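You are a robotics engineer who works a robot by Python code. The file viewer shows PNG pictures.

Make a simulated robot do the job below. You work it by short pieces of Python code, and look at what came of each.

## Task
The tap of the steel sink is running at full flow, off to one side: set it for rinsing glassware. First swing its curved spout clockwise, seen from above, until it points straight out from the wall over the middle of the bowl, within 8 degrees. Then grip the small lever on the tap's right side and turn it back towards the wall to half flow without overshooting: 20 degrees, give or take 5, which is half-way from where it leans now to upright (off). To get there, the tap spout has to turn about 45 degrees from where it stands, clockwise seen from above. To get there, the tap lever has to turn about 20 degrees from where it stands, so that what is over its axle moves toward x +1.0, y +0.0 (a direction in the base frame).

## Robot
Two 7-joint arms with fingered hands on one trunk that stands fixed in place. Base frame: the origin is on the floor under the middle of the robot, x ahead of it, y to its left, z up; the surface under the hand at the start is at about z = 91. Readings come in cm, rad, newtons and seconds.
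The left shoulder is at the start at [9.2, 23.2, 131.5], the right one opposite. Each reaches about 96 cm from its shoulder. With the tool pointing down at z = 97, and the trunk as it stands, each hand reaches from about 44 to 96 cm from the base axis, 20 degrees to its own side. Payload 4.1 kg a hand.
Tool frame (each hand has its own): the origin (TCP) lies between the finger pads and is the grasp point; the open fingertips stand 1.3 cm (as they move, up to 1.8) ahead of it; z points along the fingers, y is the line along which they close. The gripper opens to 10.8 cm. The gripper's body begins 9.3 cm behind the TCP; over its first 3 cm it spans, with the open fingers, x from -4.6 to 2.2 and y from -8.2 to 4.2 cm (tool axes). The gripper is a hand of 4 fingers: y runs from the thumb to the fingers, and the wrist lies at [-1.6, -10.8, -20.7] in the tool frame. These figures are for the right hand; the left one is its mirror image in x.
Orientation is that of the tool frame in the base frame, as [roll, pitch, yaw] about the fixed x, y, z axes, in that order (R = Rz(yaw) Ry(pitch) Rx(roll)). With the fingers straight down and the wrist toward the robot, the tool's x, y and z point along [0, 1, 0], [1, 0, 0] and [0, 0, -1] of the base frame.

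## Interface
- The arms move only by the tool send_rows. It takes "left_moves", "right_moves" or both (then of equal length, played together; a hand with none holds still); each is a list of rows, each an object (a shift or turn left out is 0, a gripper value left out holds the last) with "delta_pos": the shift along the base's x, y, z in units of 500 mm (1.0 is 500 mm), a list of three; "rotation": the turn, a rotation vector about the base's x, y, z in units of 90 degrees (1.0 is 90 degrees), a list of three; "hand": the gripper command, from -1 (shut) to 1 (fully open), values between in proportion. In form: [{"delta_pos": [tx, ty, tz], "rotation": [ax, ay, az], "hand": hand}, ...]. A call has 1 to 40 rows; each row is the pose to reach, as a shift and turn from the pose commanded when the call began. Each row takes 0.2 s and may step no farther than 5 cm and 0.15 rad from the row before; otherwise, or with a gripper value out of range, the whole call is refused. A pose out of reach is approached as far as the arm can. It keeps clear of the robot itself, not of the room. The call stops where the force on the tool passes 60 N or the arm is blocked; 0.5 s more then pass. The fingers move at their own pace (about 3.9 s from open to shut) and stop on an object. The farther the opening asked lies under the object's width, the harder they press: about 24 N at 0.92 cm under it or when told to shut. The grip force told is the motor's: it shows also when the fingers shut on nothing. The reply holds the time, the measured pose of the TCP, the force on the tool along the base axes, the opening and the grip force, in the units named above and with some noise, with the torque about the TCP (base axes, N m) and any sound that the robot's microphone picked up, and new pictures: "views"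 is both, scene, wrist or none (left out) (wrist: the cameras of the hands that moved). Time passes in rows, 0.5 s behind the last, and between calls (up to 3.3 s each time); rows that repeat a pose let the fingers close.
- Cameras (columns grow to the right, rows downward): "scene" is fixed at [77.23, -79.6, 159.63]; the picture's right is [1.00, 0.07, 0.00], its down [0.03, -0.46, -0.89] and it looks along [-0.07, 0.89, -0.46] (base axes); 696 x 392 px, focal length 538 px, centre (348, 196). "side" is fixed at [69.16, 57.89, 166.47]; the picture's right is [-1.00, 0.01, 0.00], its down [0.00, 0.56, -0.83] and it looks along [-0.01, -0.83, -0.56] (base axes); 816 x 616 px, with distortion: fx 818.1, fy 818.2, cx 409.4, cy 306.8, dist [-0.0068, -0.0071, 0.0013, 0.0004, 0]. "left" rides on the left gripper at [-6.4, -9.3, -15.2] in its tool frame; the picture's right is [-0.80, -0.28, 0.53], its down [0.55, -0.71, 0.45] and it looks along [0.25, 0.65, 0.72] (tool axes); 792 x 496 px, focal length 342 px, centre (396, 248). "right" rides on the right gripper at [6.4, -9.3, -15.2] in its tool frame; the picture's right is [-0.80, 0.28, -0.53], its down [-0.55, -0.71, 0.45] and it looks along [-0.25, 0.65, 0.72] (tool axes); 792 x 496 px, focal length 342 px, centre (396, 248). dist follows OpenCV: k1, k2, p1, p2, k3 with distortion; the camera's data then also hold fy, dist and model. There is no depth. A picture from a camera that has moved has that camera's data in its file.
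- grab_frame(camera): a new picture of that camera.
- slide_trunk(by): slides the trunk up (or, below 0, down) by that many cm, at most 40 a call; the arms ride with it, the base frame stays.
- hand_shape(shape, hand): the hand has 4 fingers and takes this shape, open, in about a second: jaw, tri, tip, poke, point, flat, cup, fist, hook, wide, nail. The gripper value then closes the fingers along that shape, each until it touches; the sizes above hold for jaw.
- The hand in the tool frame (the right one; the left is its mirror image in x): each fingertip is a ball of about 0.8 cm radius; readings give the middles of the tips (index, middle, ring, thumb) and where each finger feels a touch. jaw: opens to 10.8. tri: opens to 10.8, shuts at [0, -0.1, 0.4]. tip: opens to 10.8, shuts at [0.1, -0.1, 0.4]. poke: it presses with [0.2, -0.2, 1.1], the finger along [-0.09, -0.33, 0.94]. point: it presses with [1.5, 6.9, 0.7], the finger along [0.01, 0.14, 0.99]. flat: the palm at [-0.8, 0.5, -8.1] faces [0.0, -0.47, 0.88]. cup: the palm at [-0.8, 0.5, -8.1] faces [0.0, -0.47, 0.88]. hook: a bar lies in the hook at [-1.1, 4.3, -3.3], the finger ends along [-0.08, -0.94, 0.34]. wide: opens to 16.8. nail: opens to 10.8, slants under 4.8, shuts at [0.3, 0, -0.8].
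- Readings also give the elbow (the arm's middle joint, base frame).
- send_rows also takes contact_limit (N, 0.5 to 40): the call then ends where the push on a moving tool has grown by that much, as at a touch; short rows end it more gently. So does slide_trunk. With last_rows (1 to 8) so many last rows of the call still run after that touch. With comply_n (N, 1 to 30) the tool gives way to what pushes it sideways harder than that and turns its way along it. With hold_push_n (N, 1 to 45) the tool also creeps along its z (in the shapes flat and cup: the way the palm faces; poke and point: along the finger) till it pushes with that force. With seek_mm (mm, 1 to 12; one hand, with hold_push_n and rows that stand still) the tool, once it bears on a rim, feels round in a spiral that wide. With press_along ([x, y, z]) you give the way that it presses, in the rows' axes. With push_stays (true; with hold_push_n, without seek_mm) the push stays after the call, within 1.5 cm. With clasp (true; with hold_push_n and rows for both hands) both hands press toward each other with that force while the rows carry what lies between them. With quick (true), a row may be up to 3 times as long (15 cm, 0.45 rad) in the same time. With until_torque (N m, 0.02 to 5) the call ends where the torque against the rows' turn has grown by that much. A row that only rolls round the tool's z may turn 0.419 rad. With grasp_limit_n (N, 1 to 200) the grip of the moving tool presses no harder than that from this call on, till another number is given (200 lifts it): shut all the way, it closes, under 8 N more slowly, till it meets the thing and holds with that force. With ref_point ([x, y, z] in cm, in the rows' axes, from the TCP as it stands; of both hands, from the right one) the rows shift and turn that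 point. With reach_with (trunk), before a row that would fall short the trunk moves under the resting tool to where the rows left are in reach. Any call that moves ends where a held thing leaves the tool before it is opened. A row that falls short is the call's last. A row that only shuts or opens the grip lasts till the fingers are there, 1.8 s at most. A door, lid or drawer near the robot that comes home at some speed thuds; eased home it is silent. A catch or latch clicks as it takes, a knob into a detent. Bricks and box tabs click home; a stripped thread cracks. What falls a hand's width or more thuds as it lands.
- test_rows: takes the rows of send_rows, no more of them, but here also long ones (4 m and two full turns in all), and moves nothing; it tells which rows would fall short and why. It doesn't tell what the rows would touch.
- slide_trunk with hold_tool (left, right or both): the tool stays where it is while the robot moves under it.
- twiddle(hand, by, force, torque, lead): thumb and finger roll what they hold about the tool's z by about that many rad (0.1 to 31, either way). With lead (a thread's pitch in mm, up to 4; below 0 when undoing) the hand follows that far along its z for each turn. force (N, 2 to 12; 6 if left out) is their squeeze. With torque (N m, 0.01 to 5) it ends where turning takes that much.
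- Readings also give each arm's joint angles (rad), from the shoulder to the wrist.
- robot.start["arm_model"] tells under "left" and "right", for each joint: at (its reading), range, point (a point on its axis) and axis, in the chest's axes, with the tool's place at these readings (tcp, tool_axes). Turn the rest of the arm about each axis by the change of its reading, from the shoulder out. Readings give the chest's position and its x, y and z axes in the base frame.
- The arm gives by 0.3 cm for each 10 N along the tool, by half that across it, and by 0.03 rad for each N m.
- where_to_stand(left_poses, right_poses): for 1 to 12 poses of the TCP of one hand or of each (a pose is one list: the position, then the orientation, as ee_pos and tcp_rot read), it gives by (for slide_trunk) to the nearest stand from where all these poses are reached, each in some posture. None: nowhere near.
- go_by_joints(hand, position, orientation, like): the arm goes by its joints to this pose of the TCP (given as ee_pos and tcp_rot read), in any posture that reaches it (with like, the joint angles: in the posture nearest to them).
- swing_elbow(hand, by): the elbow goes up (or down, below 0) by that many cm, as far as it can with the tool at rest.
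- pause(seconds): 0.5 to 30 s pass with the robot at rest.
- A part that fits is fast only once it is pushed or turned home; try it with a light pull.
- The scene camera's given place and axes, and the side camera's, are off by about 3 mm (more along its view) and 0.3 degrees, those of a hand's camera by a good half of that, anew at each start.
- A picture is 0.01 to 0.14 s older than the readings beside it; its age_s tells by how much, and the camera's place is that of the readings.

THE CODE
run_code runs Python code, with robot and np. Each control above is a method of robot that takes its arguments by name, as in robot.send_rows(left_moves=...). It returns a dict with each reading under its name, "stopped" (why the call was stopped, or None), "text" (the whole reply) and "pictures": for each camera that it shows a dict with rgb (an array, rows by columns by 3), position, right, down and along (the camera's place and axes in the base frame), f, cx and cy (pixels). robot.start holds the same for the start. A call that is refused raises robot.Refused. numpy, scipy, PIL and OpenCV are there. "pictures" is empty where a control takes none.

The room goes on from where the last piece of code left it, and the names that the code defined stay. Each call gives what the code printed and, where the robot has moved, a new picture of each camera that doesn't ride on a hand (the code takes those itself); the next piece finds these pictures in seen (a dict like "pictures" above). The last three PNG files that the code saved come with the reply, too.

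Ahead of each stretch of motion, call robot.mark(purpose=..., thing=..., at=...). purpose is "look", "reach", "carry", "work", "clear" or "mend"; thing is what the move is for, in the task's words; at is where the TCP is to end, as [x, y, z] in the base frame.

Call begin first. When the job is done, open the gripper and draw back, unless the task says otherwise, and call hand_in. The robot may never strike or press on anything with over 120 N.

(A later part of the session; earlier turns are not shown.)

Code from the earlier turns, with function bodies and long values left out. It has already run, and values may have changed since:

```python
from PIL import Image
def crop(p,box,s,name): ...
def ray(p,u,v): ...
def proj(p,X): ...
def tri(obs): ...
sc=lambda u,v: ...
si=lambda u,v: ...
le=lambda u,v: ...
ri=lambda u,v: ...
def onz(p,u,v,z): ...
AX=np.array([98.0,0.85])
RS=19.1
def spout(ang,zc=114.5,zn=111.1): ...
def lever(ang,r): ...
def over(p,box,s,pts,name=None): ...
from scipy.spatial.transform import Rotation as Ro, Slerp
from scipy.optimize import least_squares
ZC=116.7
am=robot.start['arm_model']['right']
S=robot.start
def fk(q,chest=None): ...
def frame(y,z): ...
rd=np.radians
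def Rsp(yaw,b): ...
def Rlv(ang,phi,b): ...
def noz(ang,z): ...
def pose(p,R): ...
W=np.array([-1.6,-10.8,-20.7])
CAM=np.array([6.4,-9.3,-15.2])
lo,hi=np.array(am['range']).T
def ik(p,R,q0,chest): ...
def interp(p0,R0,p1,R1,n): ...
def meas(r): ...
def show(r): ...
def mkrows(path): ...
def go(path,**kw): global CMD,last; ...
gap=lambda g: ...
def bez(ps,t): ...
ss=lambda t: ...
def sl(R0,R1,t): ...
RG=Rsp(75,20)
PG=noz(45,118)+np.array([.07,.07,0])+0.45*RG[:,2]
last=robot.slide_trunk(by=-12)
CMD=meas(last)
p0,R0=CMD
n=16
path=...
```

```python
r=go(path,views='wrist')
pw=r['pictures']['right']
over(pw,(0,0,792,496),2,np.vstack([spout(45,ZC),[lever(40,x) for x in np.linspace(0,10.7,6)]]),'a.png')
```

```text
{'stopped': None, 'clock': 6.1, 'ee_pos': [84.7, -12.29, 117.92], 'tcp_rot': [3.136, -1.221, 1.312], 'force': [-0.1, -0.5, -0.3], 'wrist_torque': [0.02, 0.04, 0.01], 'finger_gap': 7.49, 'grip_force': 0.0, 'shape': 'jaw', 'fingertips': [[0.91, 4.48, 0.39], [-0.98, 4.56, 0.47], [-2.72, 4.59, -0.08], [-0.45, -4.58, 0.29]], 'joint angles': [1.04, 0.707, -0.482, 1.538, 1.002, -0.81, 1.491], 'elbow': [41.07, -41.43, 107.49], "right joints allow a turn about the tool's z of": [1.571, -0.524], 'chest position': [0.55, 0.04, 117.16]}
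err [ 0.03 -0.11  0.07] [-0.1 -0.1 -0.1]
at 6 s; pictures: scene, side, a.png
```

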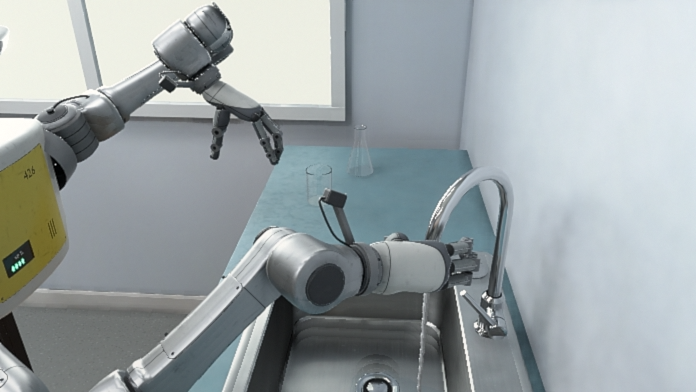

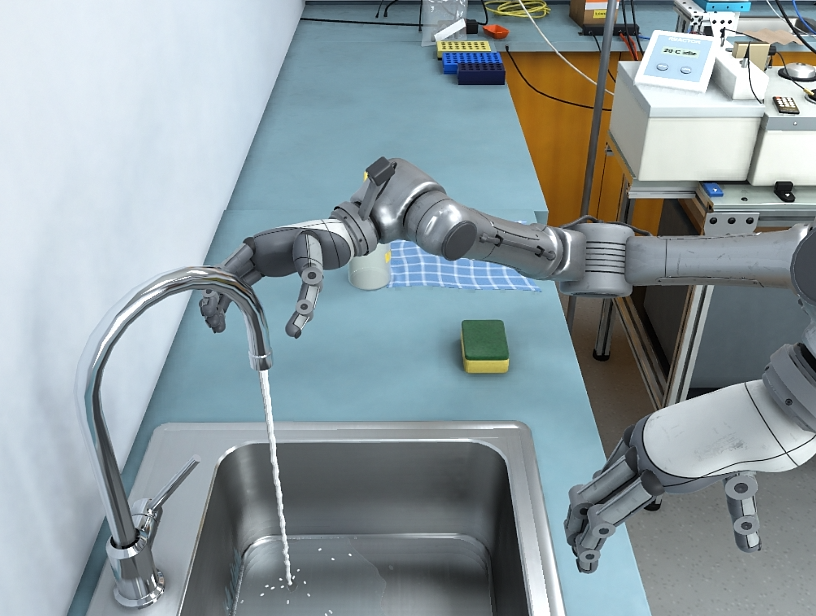

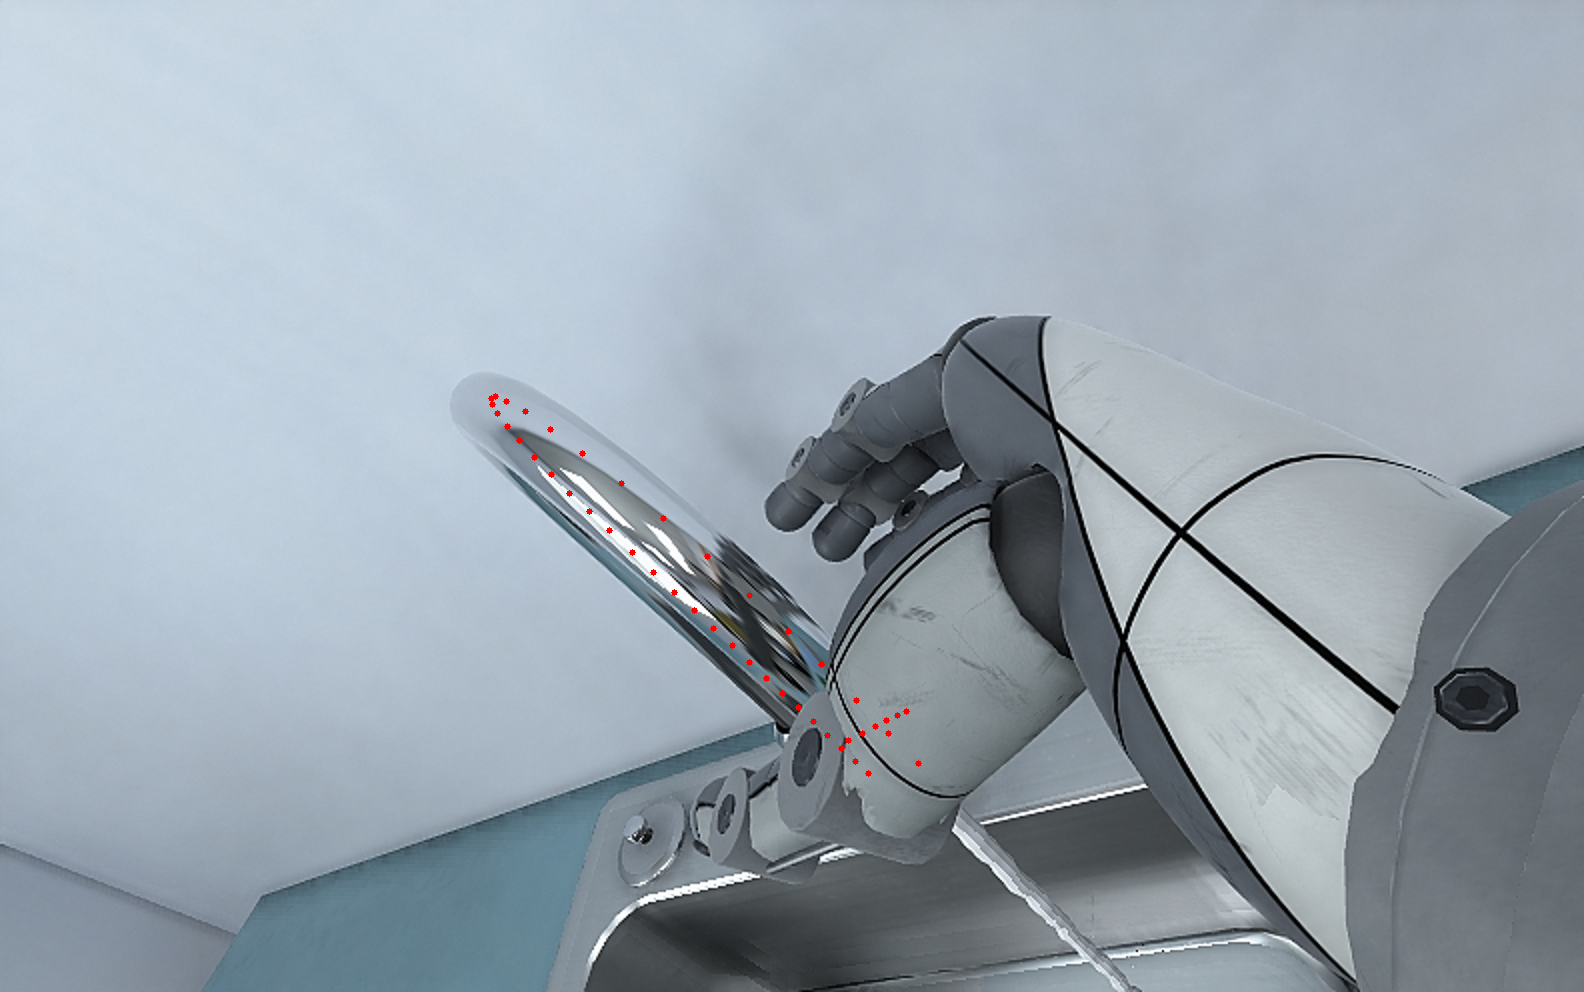

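```python
p,R=meas(last)
tips=np.array(last['right_fingertips'])@R.T+p
over(seen['side'],(180,260,340,380),6,tips,'a.png')
pl=robot.grab_frame(camera='left')['pictures']['left']
over(pl,(400,0,792,300),3,np.vstack([tips,spout(45,ZC),[lever(40,x) for x in np.linspace(0,10.7,6)]]),'b.png')
r=go([(PG,RG,gap(1.0))]*2,grasp_limit_n=14)
print(r['text'])
def swing(da):
    Q=Ro.from_euler('z',-rd(da)).as_matrix();c=np.array([*AX,0])
    return c+Q@(PG-c),Q@RG
sw=[(*swing(45*ss(t)),None) for t in np.linspace(0,1,15)[1:]]
print(robot.test_rows(right_moves=mkrows(sw))['text'])
```

```text
{'stopped': None, 'clock': 8.2, 'ee_pos': [84.72, -12.22, 117.89], 'tcp_rot': [3.128, -1.218, 1.321], 'force': [0.7, 2.6, -0.7], 'mean force': [0.33, 0.45, 0.16], 'wrist_torque': [-0.05, -0.06, 0.0], 'finger_gap': 1.82, 'grip_force': 13.9, 'shape': 'jaw', 'fingertips': [[0.96, 1.39, 0.39], [-1.04, 1.5, 0.44], [-2.71, 1.28, 0.04], [-0.06, -1.77, 0.33]], 'touch': [[0.89, 0.94, 0.14], [-0.9, 0.86, 0.25], [-2.73, 0.83, 0.19], [-0.13, -1.27, 0.11]], 'joint angles': [1.042, 0.705, -0.483, 1.538, 1.0, -0.808, 1.491], 'elbow': [41.21, -41.37, 107.46], "right joints allow a turn about the tool's z of": [1.571, -0.524], 'chest position': [0.6, 0.08, 117.15]}
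err [ 0.05 -0.04  0.04] [-0.3 -0.2 -0. ]
clock: 8.2
left_ee_pos: [49.5, 16.74, 118.17]
left_tcp_rot: [-3.139, 0.0, 1.571]
left_force: [0.2, -0.1, 0.4]
left_mean force: [0.0, 0.0, -0.18]
left_wrist_torque: [-0.01, 0.05, -0.01]
left_finger_gap: 10.77
left_grip_force: 0.0
left_shape: jaw
left_fingertips: [[-0.95, 6.03, 0.35], [1.0, 6.09, 0.38], [2.77, 6.24, -0.05], [0.75, -6.08, 0.23]]
left_joint angles: [1.7, 1.265, -0.981, 2.1, -1.644, 1.625, -1.918]
left_elbow: [32.82, 50.4, 132.84]
right_ee_pos: [84.72, -12.22, 117.89]
right_tcp_rot: [3.128, -1.218, 1.321]
right_force: [0.7, 2.6, -0.7]
right_mean force: [0.33, 0.45, 0.16]
right_wrist_torque: [-0.05, -0.06, 0.0]
right_finger_gap: 1.82
right_grip_force: 13.9
right_shape: jaw
right_fingertips: [[0.96, 1.39, 0.39], [-1.04, 1.5, 0.44], [-2.71, 1.28, 0.04], [-0.06, -1.77, 0.33]]
right_touch: [[0.89, 0.94, 0.14], [-0.9, 0.86, 0.25], [-2.73, 0.83, 0.19], [-0.13, -1.27, 0.11]]
right_joint angles: [1.042, 0.705, -0.483, 1.538, 1.0, -0.808, 1.491]
right_elbow: [41.21, -41.37, 107.46]
right joints allow a turn about the tool's z of: [1.571, -0.524]
trunk travel left (down, up): [-67.8, 26.2]
chest position: [0.6, 0.08, 117.15]
chest axes: [[1.0, 0.0001, -0.0048], [-0.0001, 1.0, -0.0005], [0.0048, 0.0005, 1.0]]
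every row is in reach
right fingertips at the last pose, as now bent (base frame): [[80.6, 0.2, 118.7], [80.0, -0.1, 116.9], [79.2, -0.5, 115.4], [78.6, 2.7, 117.8]]
at 8 s; pictures: scene, side, a.png, b.png
```

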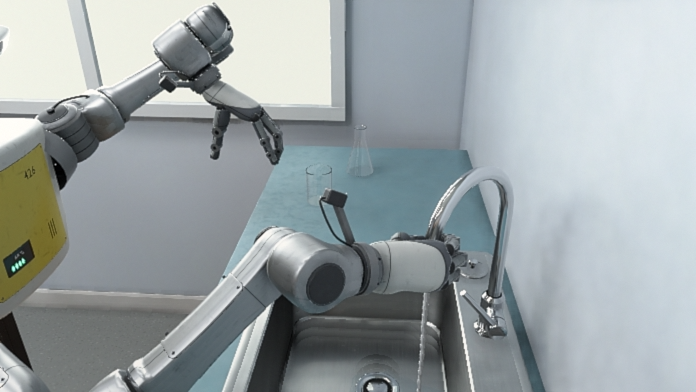

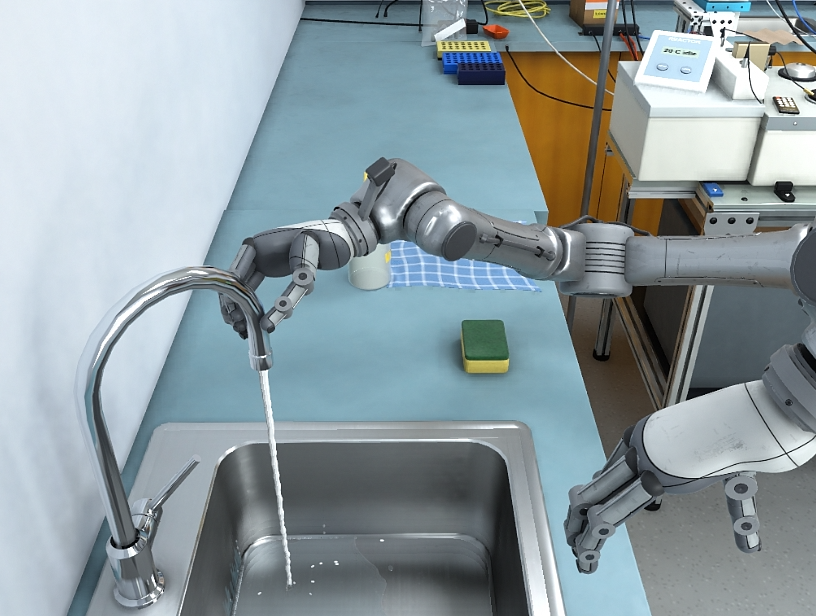

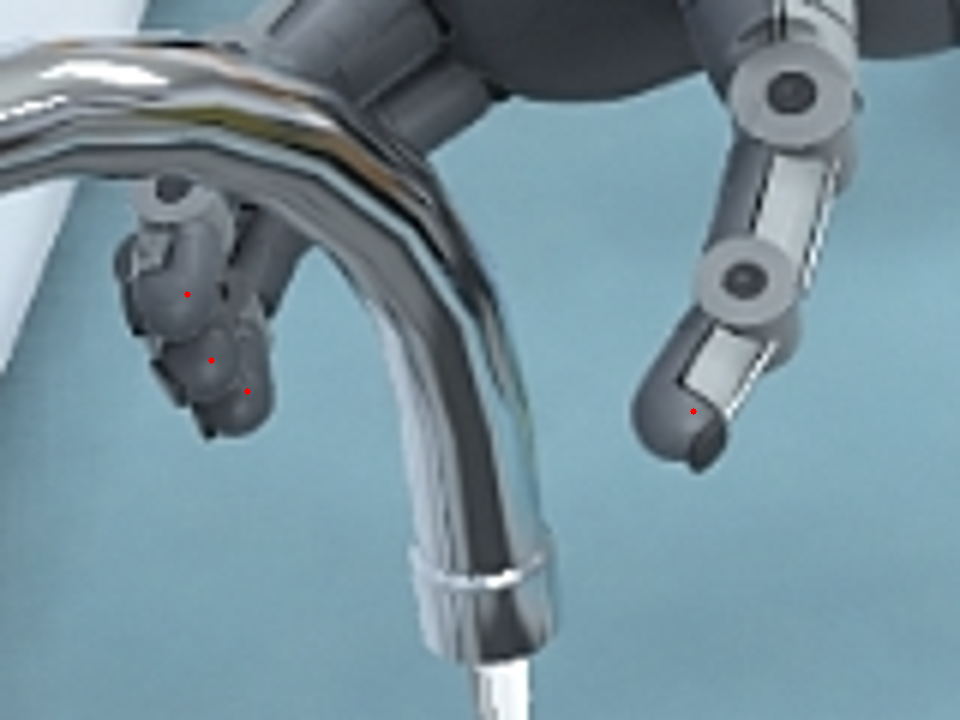

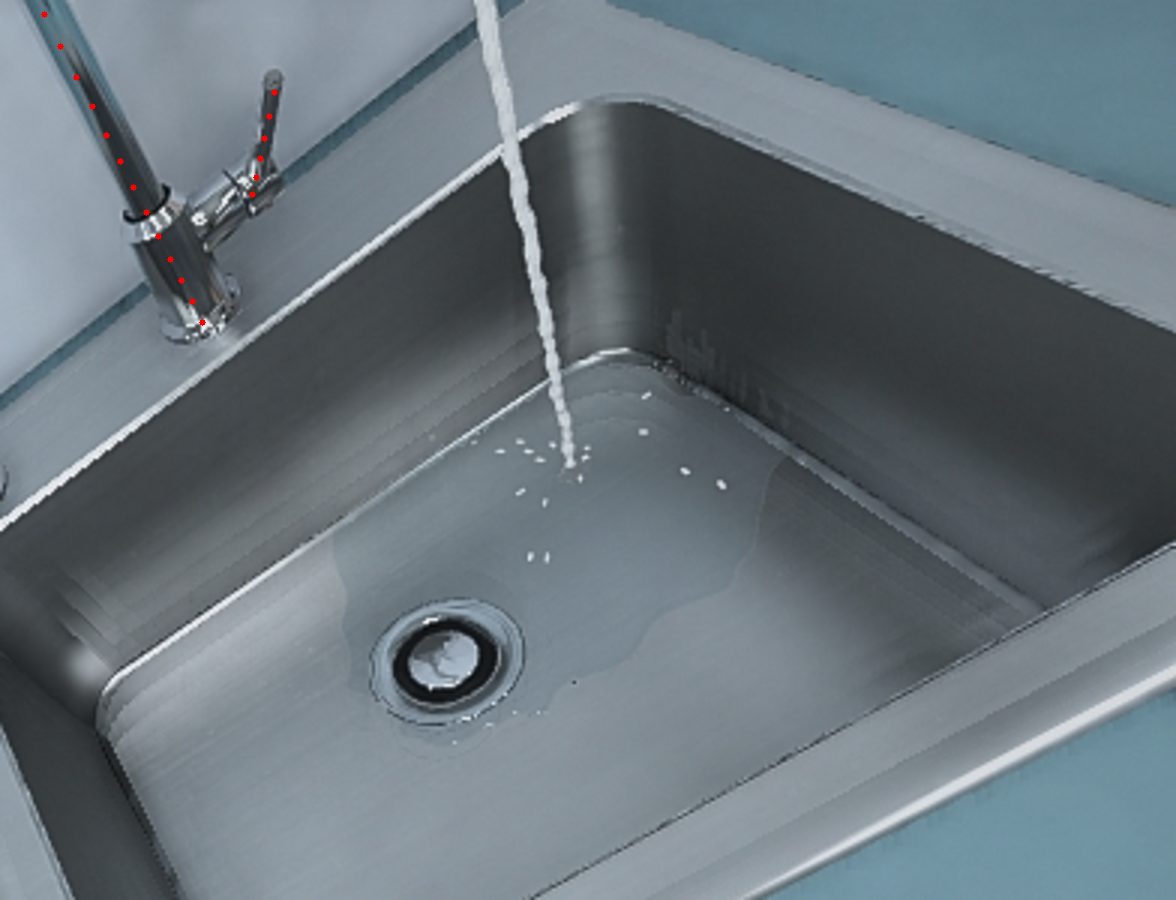

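```python
robot.mark(purpose='work',thing='tap spout',at=sw[-1][0].round(1).tolist())
r=go(sw,views='wrist')
pl=robot.grab_frame(camera='left')['pictures']['left']
over(pl,(300,0,792,330),3,np.vstack([spout(0,ZC),[noz(0,z) for z in range(75,111,3)]]),'b.png')
over(robot.grab_frame(camera='side')['pictures']['side'],(50,250,450,616),3,spout(0,ZC),'a.png')
```

```text
{'stopped': None, 'clock': 12.6, 'ee_pos': [79.34, 1.1, 117.89], 'tcp_rot': [-3.138, -1.216, 0.525], 'force': [-0.2, -0.7, 0.0], 'wrist_torque': [-0.08, 0.01, -0.01], 'finger_gap': 1.72, 'grip_force': 13.8, 'shape': 'jaw', 'fingertips': [[0.91, 1.28, 0.47], [-1.04, 1.5, 0.44], [-2.72, 1.37, 0.03], [0.0, -1.79, 0.25]], 'touch': [[0.9, 0.86, 0.05], [-1.0, 0.92, 0.21], [-2.63, 0.91, 0.13], [-0.11, -1.26, 0.1]], 'joint angles': [1.114, 0.223, -0.695, 1.628, -0.197, -1.597, 2.367], 'elbow': [43.83, -23.33, 103.08], "right joints allow a turn about the tool's z of": [1.396, -1.92], 'chest position': [0.58, 0.05, 117.02]}
err [-0.03  0.04  0.04] [-0.1  0.3  0.3]
at 13 s; pictures: scene, side, b.png, a.png
```

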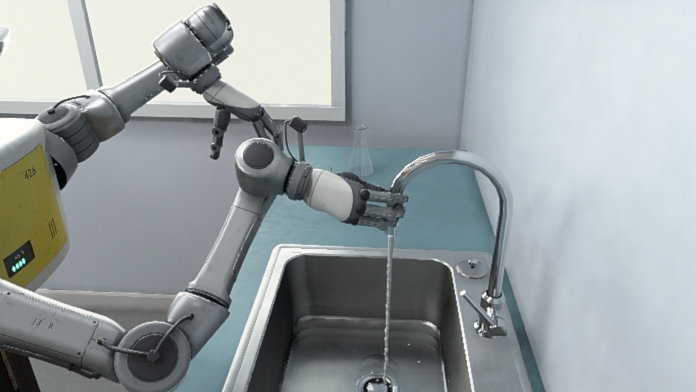

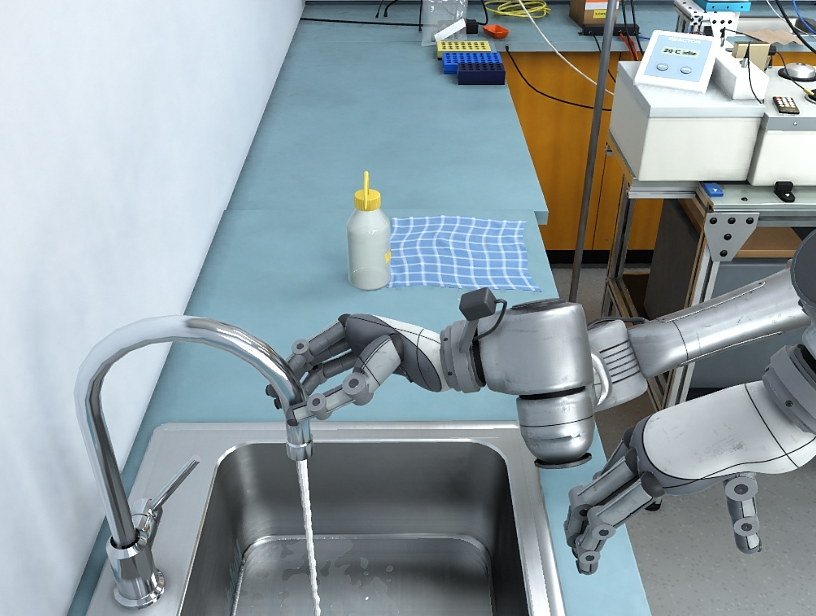

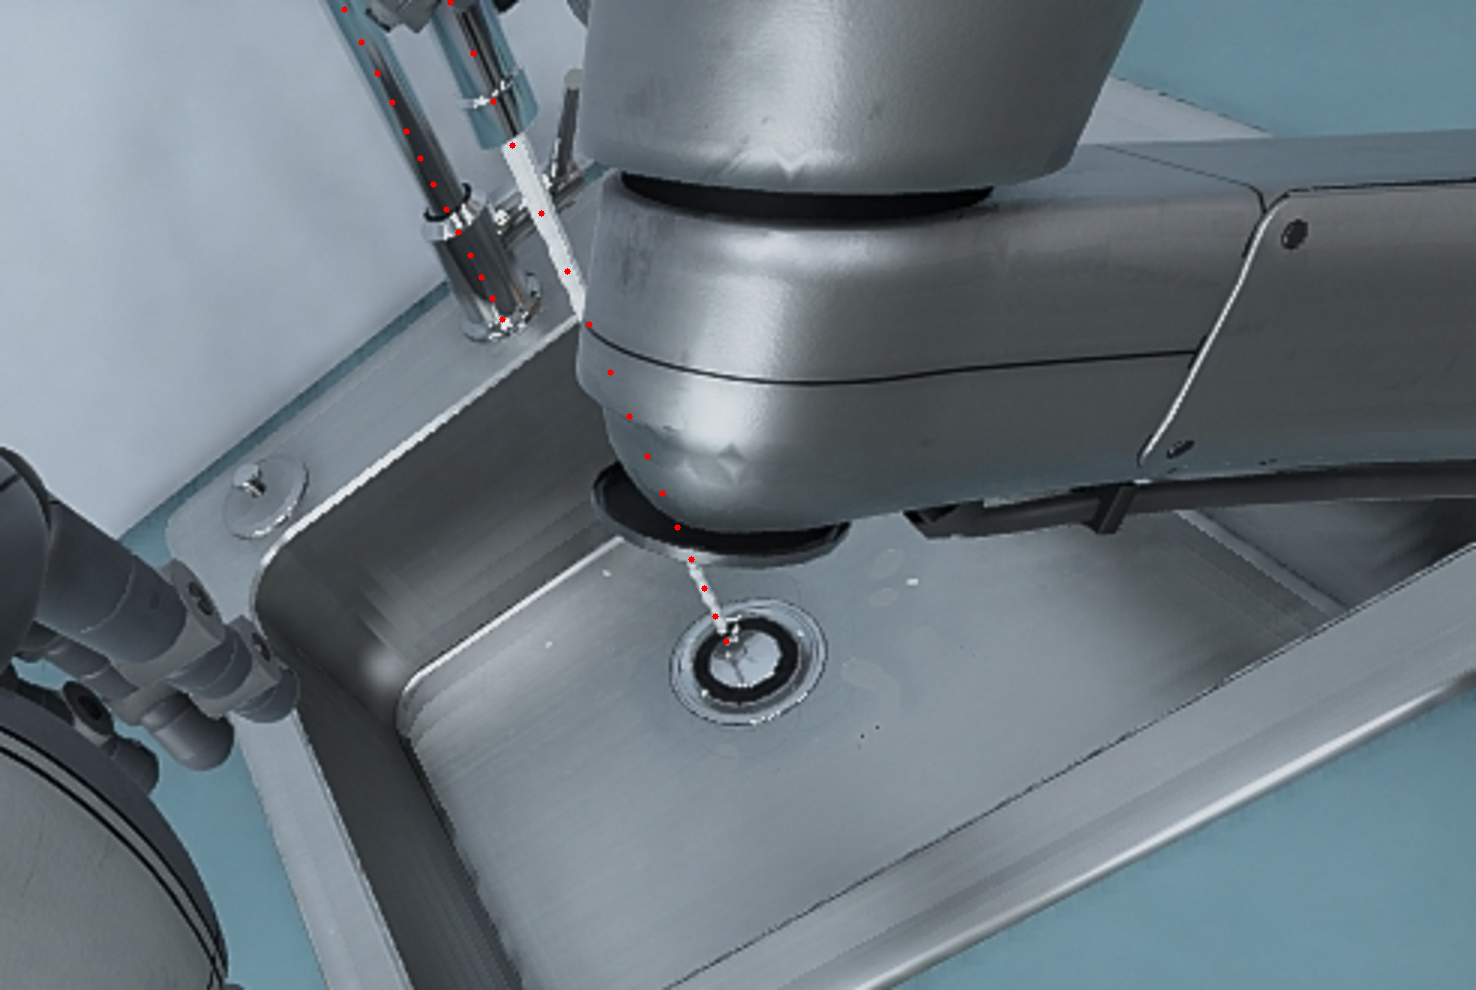

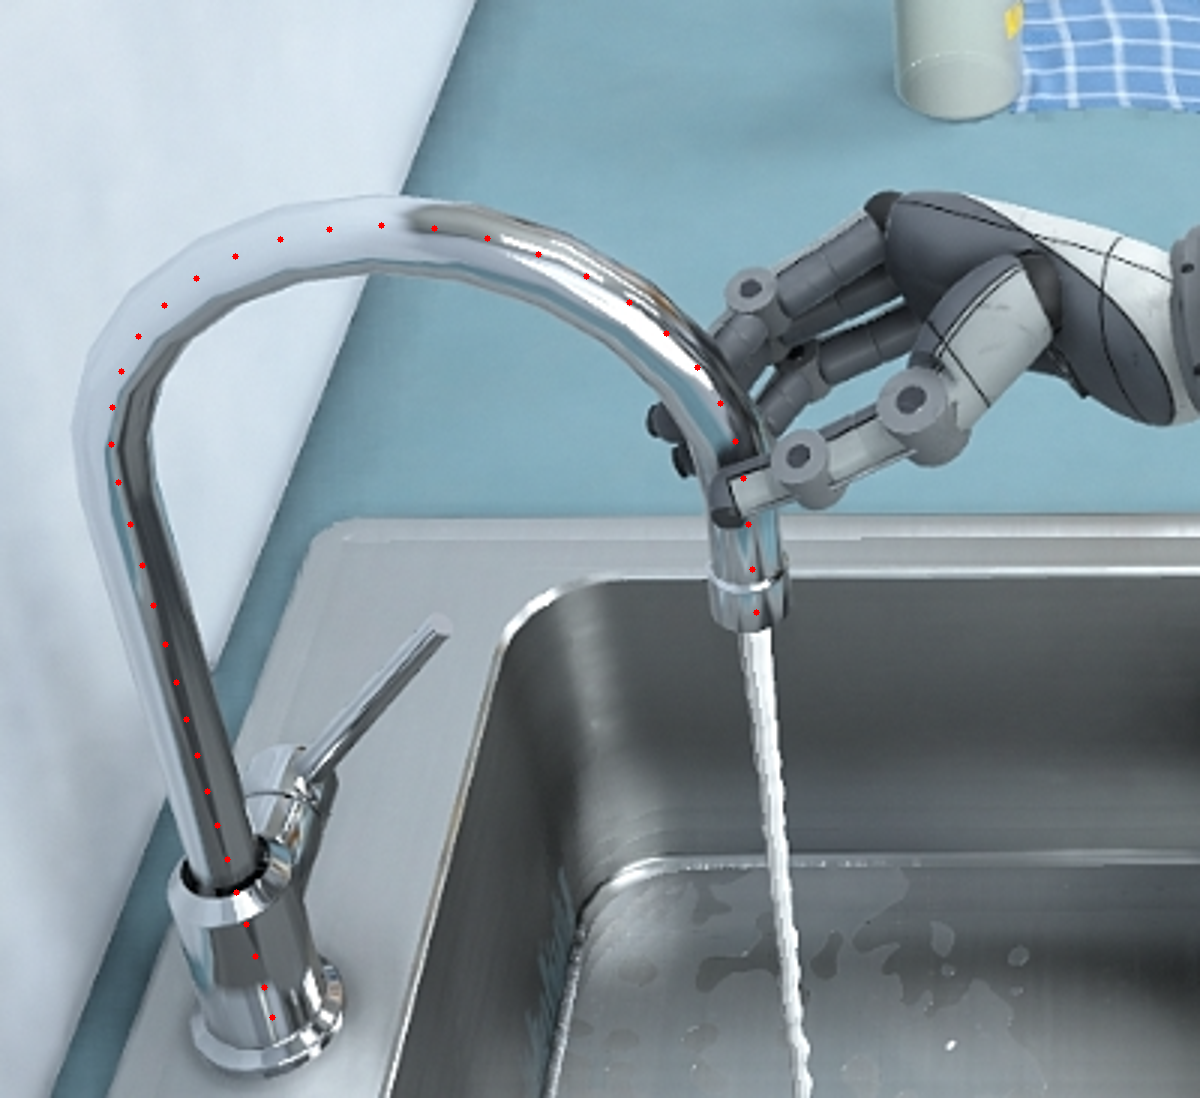

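```python
def fkax(q):
    R=np.eye(3);out=[]
    for i in range(7):
        a=np.array(am['axis'][i]);out.append(R@a);R=R@Ro.from_rotvec(a*(q[i]-am['at'][i])).as_matrix()
    return np.array(out)
qn=np.array(last['right_joint angles']);ch=np.array(last['chest position'])
print(fk(qn,ch)[2].round(1),fkax(qn).round(2))
print('bulge',tri([(seen['side'],563,460),(pl,300+722/3,505/3)]))
def ike(p,R,q0,ez):
    def f(q):
        a,B,J=fk(q,ch)
        return np.r_[a-p,20*Ro.from_matrix(B@R.T).as_rotvec(),0.1*(q-q0),0.3*(J[3,2]-ez)]
    r=least_squares(f,np.clip(q0,lo+1e-3,hi-1e-3),bounds=(lo,hi));return r.x,np.linalg.norm(r.fun[:6])
for phi,b in ((22,40),(20,45),(22,50)):
  for ez in (100,105,110):
    q=np.array([1.2,.6,-1.1,.9,0,-.2,2.3])
    for a,dz in ((40,0),(30,2),(20,4)):
        q,e=ike(lever(a,8.8),Rlv(a,phi,b),q,ez+dz);J=fk(q,ch)[2]
        print(phi,b,ez,a,q.round(2),round(e,2),J[3].round(1),J[5].round(1),fkax(q)[5].round(2))
```

```text
[[  7.1 -16.5 117. ]
 [  9.1 -23.4 118.2]
 [ 19.3 -24.1 113.1]
 [ 44.3 -23.  102.8]
 [ 49.7 -14.4 106.9]
 [ 56.1   0.4 123.8]
 [ 61.4  -0.4 122.3]] [[-0.   -0.96  0.3 ]
 [-0.44 -0.27 -0.86]
 [ 0.9  -0.06 -0.44]
 [ 0.33 -0.57  0.75]
 [ 0.24  0.82  0.52]
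 [ 0.15 -0.56  0.82]
 [ 0.95 -0.14 -0.27]]
bulge (array([ 55.26,   5.75, 115.12]), [array([-0.8, -1.4]), array([-0.5,  2.2])])
22 40 100 40 [ 0.95  0.37 -0.56  0.87 -1.39 -0.09  3.  ] 1.11 [ 41.5 -30.6  98.9] [ 71.4 -16.6 102.8] [-0.24  0.51  0.83]
22 40 100 30 [ 1.04  0.42 -0.81  0.91 -0.43 -0.19  2.33] 0.01 [ 43.1 -31.  102. ] [ 73.4 -17.3 106. ] [ 0.09 -0.11  0.99]
22 40 100 20 [ 1.1   0.39 -0.73  0.99  0.33 -0.42  1.61] 0.0 [ 44.3 -29.3 104. ] [ 75.5 -17.3 110.1] [ 0.4  -0.7   0.59]
22 40 105 40 [ 1.02  0.48 -0.85  0.91 -1.12 -0.23  3.  ] 1.53 [ 42.5 -33.1 102. ] [ 71.2 -16.4 103.4] [-0.22  0.52  0.82]
22 40 105 30 [ 1.15  0.53 -1.08  0.86 -0.81 -0.18  3.  ] 0.18 [ 44.2 -33.5 106.5] [ 73.3 -17.2 106.2] [-0.13  0.49  0.86]
22 40 105 20 [ 1.23  0.53 -1.17  0.94  0.11 -0.27  2.25] 0.01 [ 45.3 -32.5 109. ] [ 75.5 -17.3 110.1] [ 0.28 -0.19  0.94]
22 40 110 40 [ 1.09  0.54 -1.06  0.96 -0.93 -0.32  3.  ] 2.09 [ 43.3 -34.5 104.8] [ 71.  -16.1 104.1] [-0.2   0.54  0.82]
22 40 110 30 [ 1.22  0.58 -1.27  0.92 -0.64 -0.26  3.  ] 0.91 [ 44.8 -34.4 109.1] [ 73.1 -16.8 107.1] [-0.1   0.51  0.85]
22 40 110 20 [ 1.36  0.59 -1.51  0.85 -0.32 -0.16  3.  ] 0.09 [ 46.  -33.1 113.6] [ 75.5 -17.2 110.2] [0.02 0.49 0.87]
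20 45 100 40 [ 0.97  0.4  -0.63  0.86 -1.34 -0.1   2.96] 0.02 [ 42.  -31.2 100. ] [ 71.7 -16.8 103.2] [-0.23  0.53  0.82]
20 45 100 30 [ 1.04  0.41 -0.78  1.01 -0.07 -0.32  1.88] 0.01 [ 43.1 -30.7 102. ] [ 73.4 -16.8 107.6] [ 0.25 -0.44  0.86]
20 45 100 20 [ 1.11  0.35 -0.62  0.99  0.4  -0.54  1.37] 0.0 [ 44.5 -27.8 104. ] [ 75.7 -16.8 111.7] [ 0.42 -0.79  0.45]
20 45 105 40 [ 1.07  0.52 -0.98  0.91 -1.06 -0.26  3.  ] 0.53 [ 43.2 -33.9 103.9] [ 71.5 -16.4 103.8] [-0.22  0.58  0.79]
20 45 105 30 [ 1.16  0.54 -1.13  0.94 -0.41 -0.26  2.58] 0.0 [ 44.4 -33.7 107. ] [ 73.4 -16.8 107.6] [0.04 0.2  0.98]
20 45 105 20 [ 1.22  0.51 -1.08  0.99  0.36 -0.39  1.88] 0.0 [ 45.4 -31.9 109. ] [ 75.7 -16.8 111.7] [ 0.4  -0.44  0.81]
20 45 110 40 [ 1.15  0.58 -1.2   0.96 -0.86 -0.36  3.  ] 1.18 [ 43.9 -35.  106.9] [ 71.2 -16.  104.5] [-0.2   0.59  0.78]
20 45 110 30 [ 1.28  0.61 -1.4   0.92 -0.58 -0.27  3.  ] 0.21 [ 45.2 -34.5 111.3] [ 73.3 -16.7 107.9] [-0.09  0.57  0.82]
20 45 110 20 [ 1.37  0.59 -1.48  0.94  0.13 -0.25  2.48] 0.0 [ 46.1 -33.  114. ] [ 75.7 -16.8 111.7] [0.25 0.11 0.96]
22 50 100 40 [ 0.98  0.41 -0.78  0.98 -0.71 -0.32  2.39] 0.0 [ 42.  -31.2 100. ] [ 71.  -15.1 104.2] [-0.04  0.07  1.  ]
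22 50 100 30 [ 1.04  0.4  -0.76  1.05 -0.05 -0.47  1.81] 0.0 [ 43.3 -30.  102. ] [ 72.8 -15.1 108.8] [ 0.26 -0.47  0.84]
22 50 100 20 [ 1.12  0.31 -0.58  0.99  0.3  -0.65  1.38] 0.0 [ 44.6 -26.4 104. ] [ 75.4 -15.1 113. ] [ 0.38 -0.78  0.5 ]
22 50 105 40 [ 1.11  0.54 -1.11  0.98 -0.77 -0.4   2.8 ] 0.0 [ 43.5 -34.1 105. ] [ 71.  -15.1 104.2] [-0.13  0.45  0.88]
22 50 105 30 [ 1.16  0.53 -1.12  1.03 -0.16 -0.43  2.29] 0.0 [ 44.5 -33.3 107. ] [ 72.8 -15.1 108.8] [ 0.16 -0.02  0.99]
22 50 105 20 [ 1.23  0.49 -1.04  1.01  0.36 -0.53  1.81] 0.0 [ 45.6 -31.  109. ] [ 75.4 -15.1 113. ] [ 0.4  -0.47  0.79]
22 50 110 40 [ 1.23  0.6  -1.38  1.   -0.71 -0.48  3.  ] 0.22 [ 44.6 -35.  109.3] [ 70.9 -14.9 104.5] [-0.16  0.62  0.77]
22 50 110 30 [ 1.3   0.61 -1.44  1.01 -0.27 -0.41  2.71] 0.0 [ 45.4 -34.4 112. ] [ 72.8 -15.1 108.8] [0.05 0.37 0.93]
22 50 110 20 [ 1.37  0.58 -1.41  1.01  0.32 -0.42  2.21] 0.0 [ 46.2 -32.5 114. ] [ 75.4 -15.1 113. ] [ 0.35 -0.1   0.93]
at 13 s; pictures: none, as the robot has not moved
```

```python
def spheres(g):
    h=g/2;s=[]
    def seg(a,b,r0,r1,n=4):
        for t in np.linspace(0,1,n): s.append([*(np.array(a)*(1-t)+np.array(b)*t),r0+(r1-r0)*t])
    seg((-.3,-h-.8,.3),(-.3,-h*.8-2.3,-2.3),.85,1.2);seg((-.3,-h*.8-2.3,-2.3),(-.3,-3.5-h*.35,-6),1.2,1.5);seg((-.3,-3.5-h*.35,-6),(-.5,-3.5,-10),1.5,2.3)
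    for x in (.9,-1,-2.8):
        seg((x,h+.8,.4),(x*1.2,h*.6+3.5,-3),.85,1.2);seg((x*1.2,h*.6+3.5,-3),(x*1.35,3,-8),1.2,1.3)
    for x in (0.3,-3): seg((x,2,-9),(x,-5,-13),2.3,2.8)
    seg((-1.6,-6,-14.5),W,3.8,5.5)
    s.append([*(CAM-1.2*np.array([-.25,.65,.72])),2.8])
    return np.array(s)
def dense(p,k=4): return np.vstack([np.linspace(a,b,k,endpoint=False) for a,b in zip(p[:-1],p[1:])]+[p[-1:]])
def clear(p,R,g,la):
    s=spheres(g);c=s[:,:3]@R.T+p;out={}
    for nm,pts,r in (('spout',dense(spout(0,ZC)),1.2),('stream',np.array([noz(0,z) for z in np.arange(80,111,.5)]),.5),('lever',np.array([lever(la,x) for x in np.linspace(0,10.7,25)]),.55)):
        out[nm]=round(float((np.linalg.norm(c[:,None]-pts[None],axis=2)-s[:,3:]-r).min()),1)
    out['wall']=round(float(104.7-(c[:,0]+s[:,3]).max()),1)
    return out
PHI,BET=14,50
RL0=Rlv(33,PHI,BET); RL1=Rlv(20,PHI,BET)
OFF=np.array([0,0,0.2])
PL0=lever(40,9.0)-RL0@OFF; PL1=lever(20,9.0)-RL1@OFF
p0,R0=CMD;n=20
path=[(p0,R0,gap(5.5))]
for t in np.linspace(0,1,n+1)[1:]:
    u=ss(t)
    path.append((bez([p0,p0-11*R0[:,2],[71,-13,118],PL0-11*RL0[:,2]+[0,-3,-1],PL0],u),sl(R0,RL0,ss((u-0.08)/0.8)),gap(5.5-0.7*u)))
q=qn.copy()
for p,R,h in path:
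    q,e=ik(p,R,q,ch);J=fk(q,ch)[2]
    print(p.round(1),clear(p,R,(h+1)*5.4,40),'elb',J[3].round(0),'bulge',(J[5]-10.5*fkax(q)[5]).round(0),q.round(1))
print(clear(PL1,RL1,1,20),clear(PL1,RL1,4.5,20))
print(robot.test_rows(right_moves=mkrows(path+[(a,B,None) for a,B in interp(PL0,RL0,PL1+[.5,0,.1],RL1,4)]))['text'])
```

```text
[ 79.4   1.1 117.8] {'spout': 1.5, 'stream': 4.5, 'lever': 14.0, 'wall': 22.1} elb [ 44. -23. 103.] bulge [ 55.   6. 115.] [ 1.1  0.2 -0.7  1.6 -0.2 -1.6  2.4]
[ 79.1   0.9 118. ] {'spout': 1.5, 'stream': 4.6, 'lever': 14.3, 'wall': 22.4} elb [ 44. -23. 103.] bulge [ 55.   6. 115.] [ 1.1  0.2 -0.7  1.6 -0.2 -1.6  2.4]
[ 78.4   0.5 118.2] {'spout': 1.4, 'stream': 4.9, 'lever': 14.9, 'wall': 23.1} elb [ 44. -24. 102.] bulge [ 54.   6. 115.] [ 1.1  0.2 -0.7  1.7 -0.2 -1.6  2.4]
[ 77.4  -0.3 118.6] {'spout': 1.8, 'stream': 5.6, 'lever': 15.7, 'wall': 24.1} elb [ 44. -24. 102.] bulge [ 53.   5. 116.] [ 1.1  0.2 -0.7  1.7 -0.2 -1.6  2.3]
[ 76.3  -1.3 118.9] {'spout': 2.4, 'stream': 6.7, 'lever': 16.7, 'wall': 25.2} elb [ 44. -25. 102.] bulge [ 52.   4. 116.] [ 1.1  0.3 -0.7  1.8 -0.2 -1.7  2.3]
[ 75.2  -2.6 119.1] {'spout': 3.4, 'stream': 7.9, 'lever': 17.6, 'wall': 26.2} elb [ 43. -26. 101.] bulge [ 51.   3. 116.] [ 1.1  0.3 -0.7  1.8 -0.2 -1.7  2.3]
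[ 74.4  -4.1 119.1] {'spout': 4.5, 'stream': 9.0, 'lever': 18.2, 'wall': 27.0} elb [ 43. -28. 101.] bulge [ 50.   1. 116.] [ 1.   0.3 -0.7  1.9 -0.2 -1.7  2.3]
[ 74.1  -5.7 118.7] {'spout': 5.6, 'stream': 9.3, 'lever': 18.4, 'wall': 27.2} elb [ 42. -31. 100.] bulge [ 50.  -2. 115.] [ 1.   0.4 -0.7  1.9 -0.1 -1.6  2.2]
[ 74.3  -7.3 118. ] {'spout': 6.6, 'stream': 9.5, 'lever': 18.1, 'wall': 26.9} elb [ 41. -34. 100.] bulge [ 50.  -5. 114.] [ 1.   0.5 -0.6  2.  -0.1 -1.5  2.1]
[ 75.1  -8.8 116.9] {'spout': 7.4, 'stream': 9.4, 'lever': 17.3, 'wall': 26.0} elb [ 40. -37. 100.] bulge [ 51.  -8. 113.] [ 0.9  0.5 -0.6  2.  -0.  -1.4  2.1]
[ 76.5 -10.1 115.5] {'spout': 8.1, 'stream': 9.4, 'lever': 15.9, 'wall': 24.6} elb [ 39. -40. 100.] bulge [ 52. -11. 111.] [ 0.9  0.6 -0.7  1.9  0.  -1.2  2. ]
[ 78.3 -11.  113.9] {'spout': 8.6, 'stream': 9.4, 'lever': 14.1, 'wall': 22.7} elb [ 38. -42. 101.] bulge [ 55. -14. 109.] [ 0.9  0.7 -0.7  1.9  0.  -1.   1.9]
[ 80.6 -11.5 112. ] {'spout': 9.0, 'stream': 9.7, 'lever': 12.0, 'wall': 20.2} elb [ 38. -43. 102.] bulge [ 57. -16. 108.] [ 0.9  0.7 -0.7  1.8  0.1 -0.9  1.8]
[ 82.9 -11.5 110.2] {'spout': 9.7, 'stream': 10.1, 'lever': 9.7, 'wall': 17.7} elb [ 38. -42. 102.] bulge [ 60. -17. 106.] [ 0.9  0.7 -0.7  1.7  0.1 -0.7  1.8]
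[ 85.3 -11.1 108.4] {'spout': 10.5, 'stream': 10.4, 'lever': 7.3, 'wall': 15.2} elb [ 39. -41. 103.] bulge [ 62. -17. 104.] [ 0.9  0.7 -0.8  1.5  0.1 -0.6  1.7]
[ 87.4 -10.2 106.8] {'spout': 11.0, 'stream': 10.5, 'lever': 5.0, 'wall': 13.1} elb [ 40. -40. 103.] bulge [ 64. -17. 103.] [ 1.   0.6 -0.8  1.4  0.1 -0.5  1.7]
[ 89.1  -9.1 105.5] {'spout': 9.6, 'stream': 10.3, 'lever': 3.2, 'wall': 11.3} elb [ 41. -37. 102.] bulge [ 66. -16. 102.] [ 1.   0.6 -0.8  1.3  0.1 -0.5  1.7]
[ 90.5  -7.9 104.4] {'spout': 7.9, 'stream': 10.0, 'lever': 2.2, 'wall': 10.0} elb [ 42. -35. 102.] bulge [ 68. -14. 101.] [ 1.   0.5 -0.8  1.2  0.1 -0.4  1.7]
[ 91.4  -6.8 103.7] {'spout': 6.5, 'stream': 8.6, 'lever': 1.9, 'wall': 9.1} elb [ 42. -34. 102.] bulge [ 68. -13. 100.] [ 1.   0.5 -0.8  1.2  0.1 -0.4  1.7]
[ 91.9  -6.1 103.3] {'spout': 5.5, 'stream': 7.6, 'lever': 1.8, 'wall': 8.5} elb [ 42. -33. 102.] bulge [ 69. -12.  99.] [ 1.   0.5 -0.8  1.1  0.  -0.4  1.7]
[ 92.1  -5.8 103.1] {'spout': 5.2, 'stream': 7.3, 'lever': 1.8, 'wall': 8.4} elb [ 43. -32. 102.] bulge [ 69. -12.  99.] [ 1.   0.4 -0.8  1.1  0.  -0.4  1.7]
{'spout': 4.3, 'stream': 7.7, 'lever': -0.1, 'wall': 6.3} {'spout': 4.4, 'stream': 7.7, 'lever': 1.7, 'wall': 5.3}
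every row is in reach
right fingertips at the last pose, as now bent (base frame): [[96.6, -5.2, 105.7], [96.8, -6.7, 104.5], [96.7, -8.1, 103.6], [93.7, -5.2, 104.1]]
at 13 s; pictures: scene, side
```

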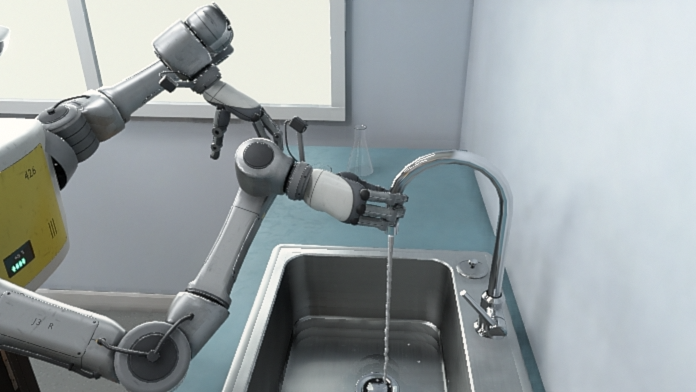

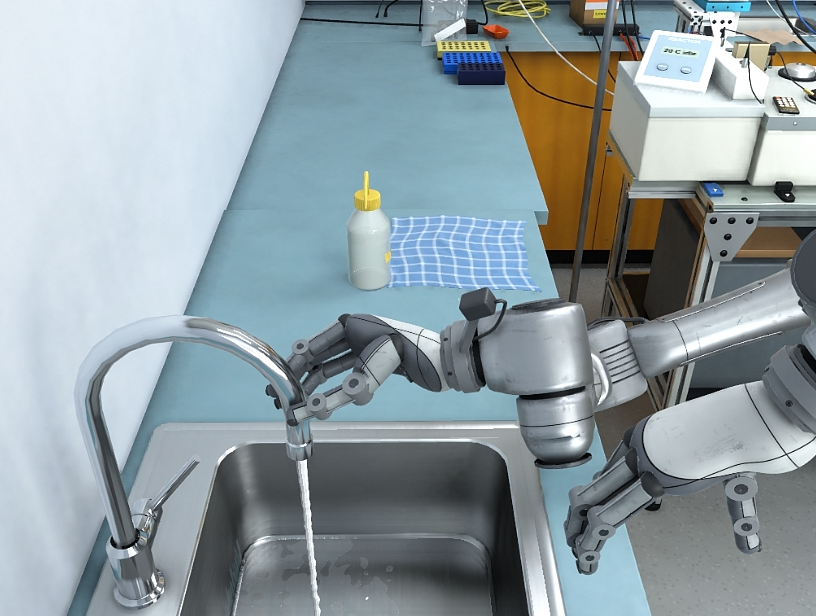

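```python
robot.mark(purpose='clear',thing='tap spout',at=p0.round(1).tolist())
r=go(path[:1])
assert r['right_finger_gap']>5
robot.mark(purpose='reach',thing='tap lever',at=PL0.round(1).tolist())
r=go(path[1:],views='wrist')
def views(la):
    global V
    V={c:robot.grab_frame(camera=c)['pictures'][c] for c in ('scene','side','left','right')}
    p,R=meas(last);tips=np.array(last['right_fingertips'])@R.T+p
    pts=np.vstack([tips,[lever(la,x) for x in (0,5,9,10.7)]])
    a=over(V['side'],(110,410,260,550),6,pts);b=over(V['scene'],(430,262,520,346),10,pts)
    Image.fromarray(np.hstack([a,b])).save('a.png')
    over(V['left'],(430,0,560,120),7,pts,'b.png')
    over(V['right'],(200,150,600,496),3,pts,'c.png')
views(40)
```

```text
{'stopped': None, 'clock': 14.7, 'ee_pos': [79.33, 1.14, 117.98], 'tcp_rot': [-3.133, -1.218, 0.52], 'force': [0.5, 0.2, 0.5], 'mean force': [0.39, -0.06, -0.74], 'wrist_torque': [0.0, -0.03, 0.03], 'finger_gap': 5.33, 'grip_force': 0.0, 'shape': 'jaw', 'fingertips': [[0.9, 3.49, 0.42], [-0.95, 3.49, 0.4], [-2.71, 3.5, 0.04], [-0.33, -3.55, 0.29]], 'joint angles': [1.114, 0.223, -0.691, 1.628, -0.197, -1.595, 2.367], 'elbow': [44.07, -23.25, 103.0], "right joints allow a turn about the tool's z of": [1.396, -1.92], 'chest position': [0.63, 0.11, 117.16]}
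err [-0.04  0.08  0.13] [0.  0.3 0.3]
{'stopped': None, 'clock': 19.2, 'ee_pos': [92.19, -5.7, 103.38], 'tcp_rot': [2.384, -0.694, 1.826], 'force': [-0.8, 0.0, -1.0], 'wrist_torque': [0.0, 0.0, -0.01], 'finger_gap': 4.93, 'grip_force': 0.1, 'shape': 'jaw', 'fingertips': [[0.97, 3.19, 0.35], [-0.9, 3.2, 0.42], [-2.72, 3.23, 0.03], [-0.29, -3.25, 0.36]], 'joint angles': [1.012, 0.457, -0.778, 1.145, 0.037, -0.387, 1.66], 'elbow': [42.4, -32.81, 102.02], "right joints allow a turn about the tool's z of": [1.92, -1.047], 'chest position': [0.58, 0.09, 117.07]}
err [0.08 0.09 0.27] [-0.  0. -0.]
at 19 s; pictures: scene, side, a.png, b.png, c.png
```

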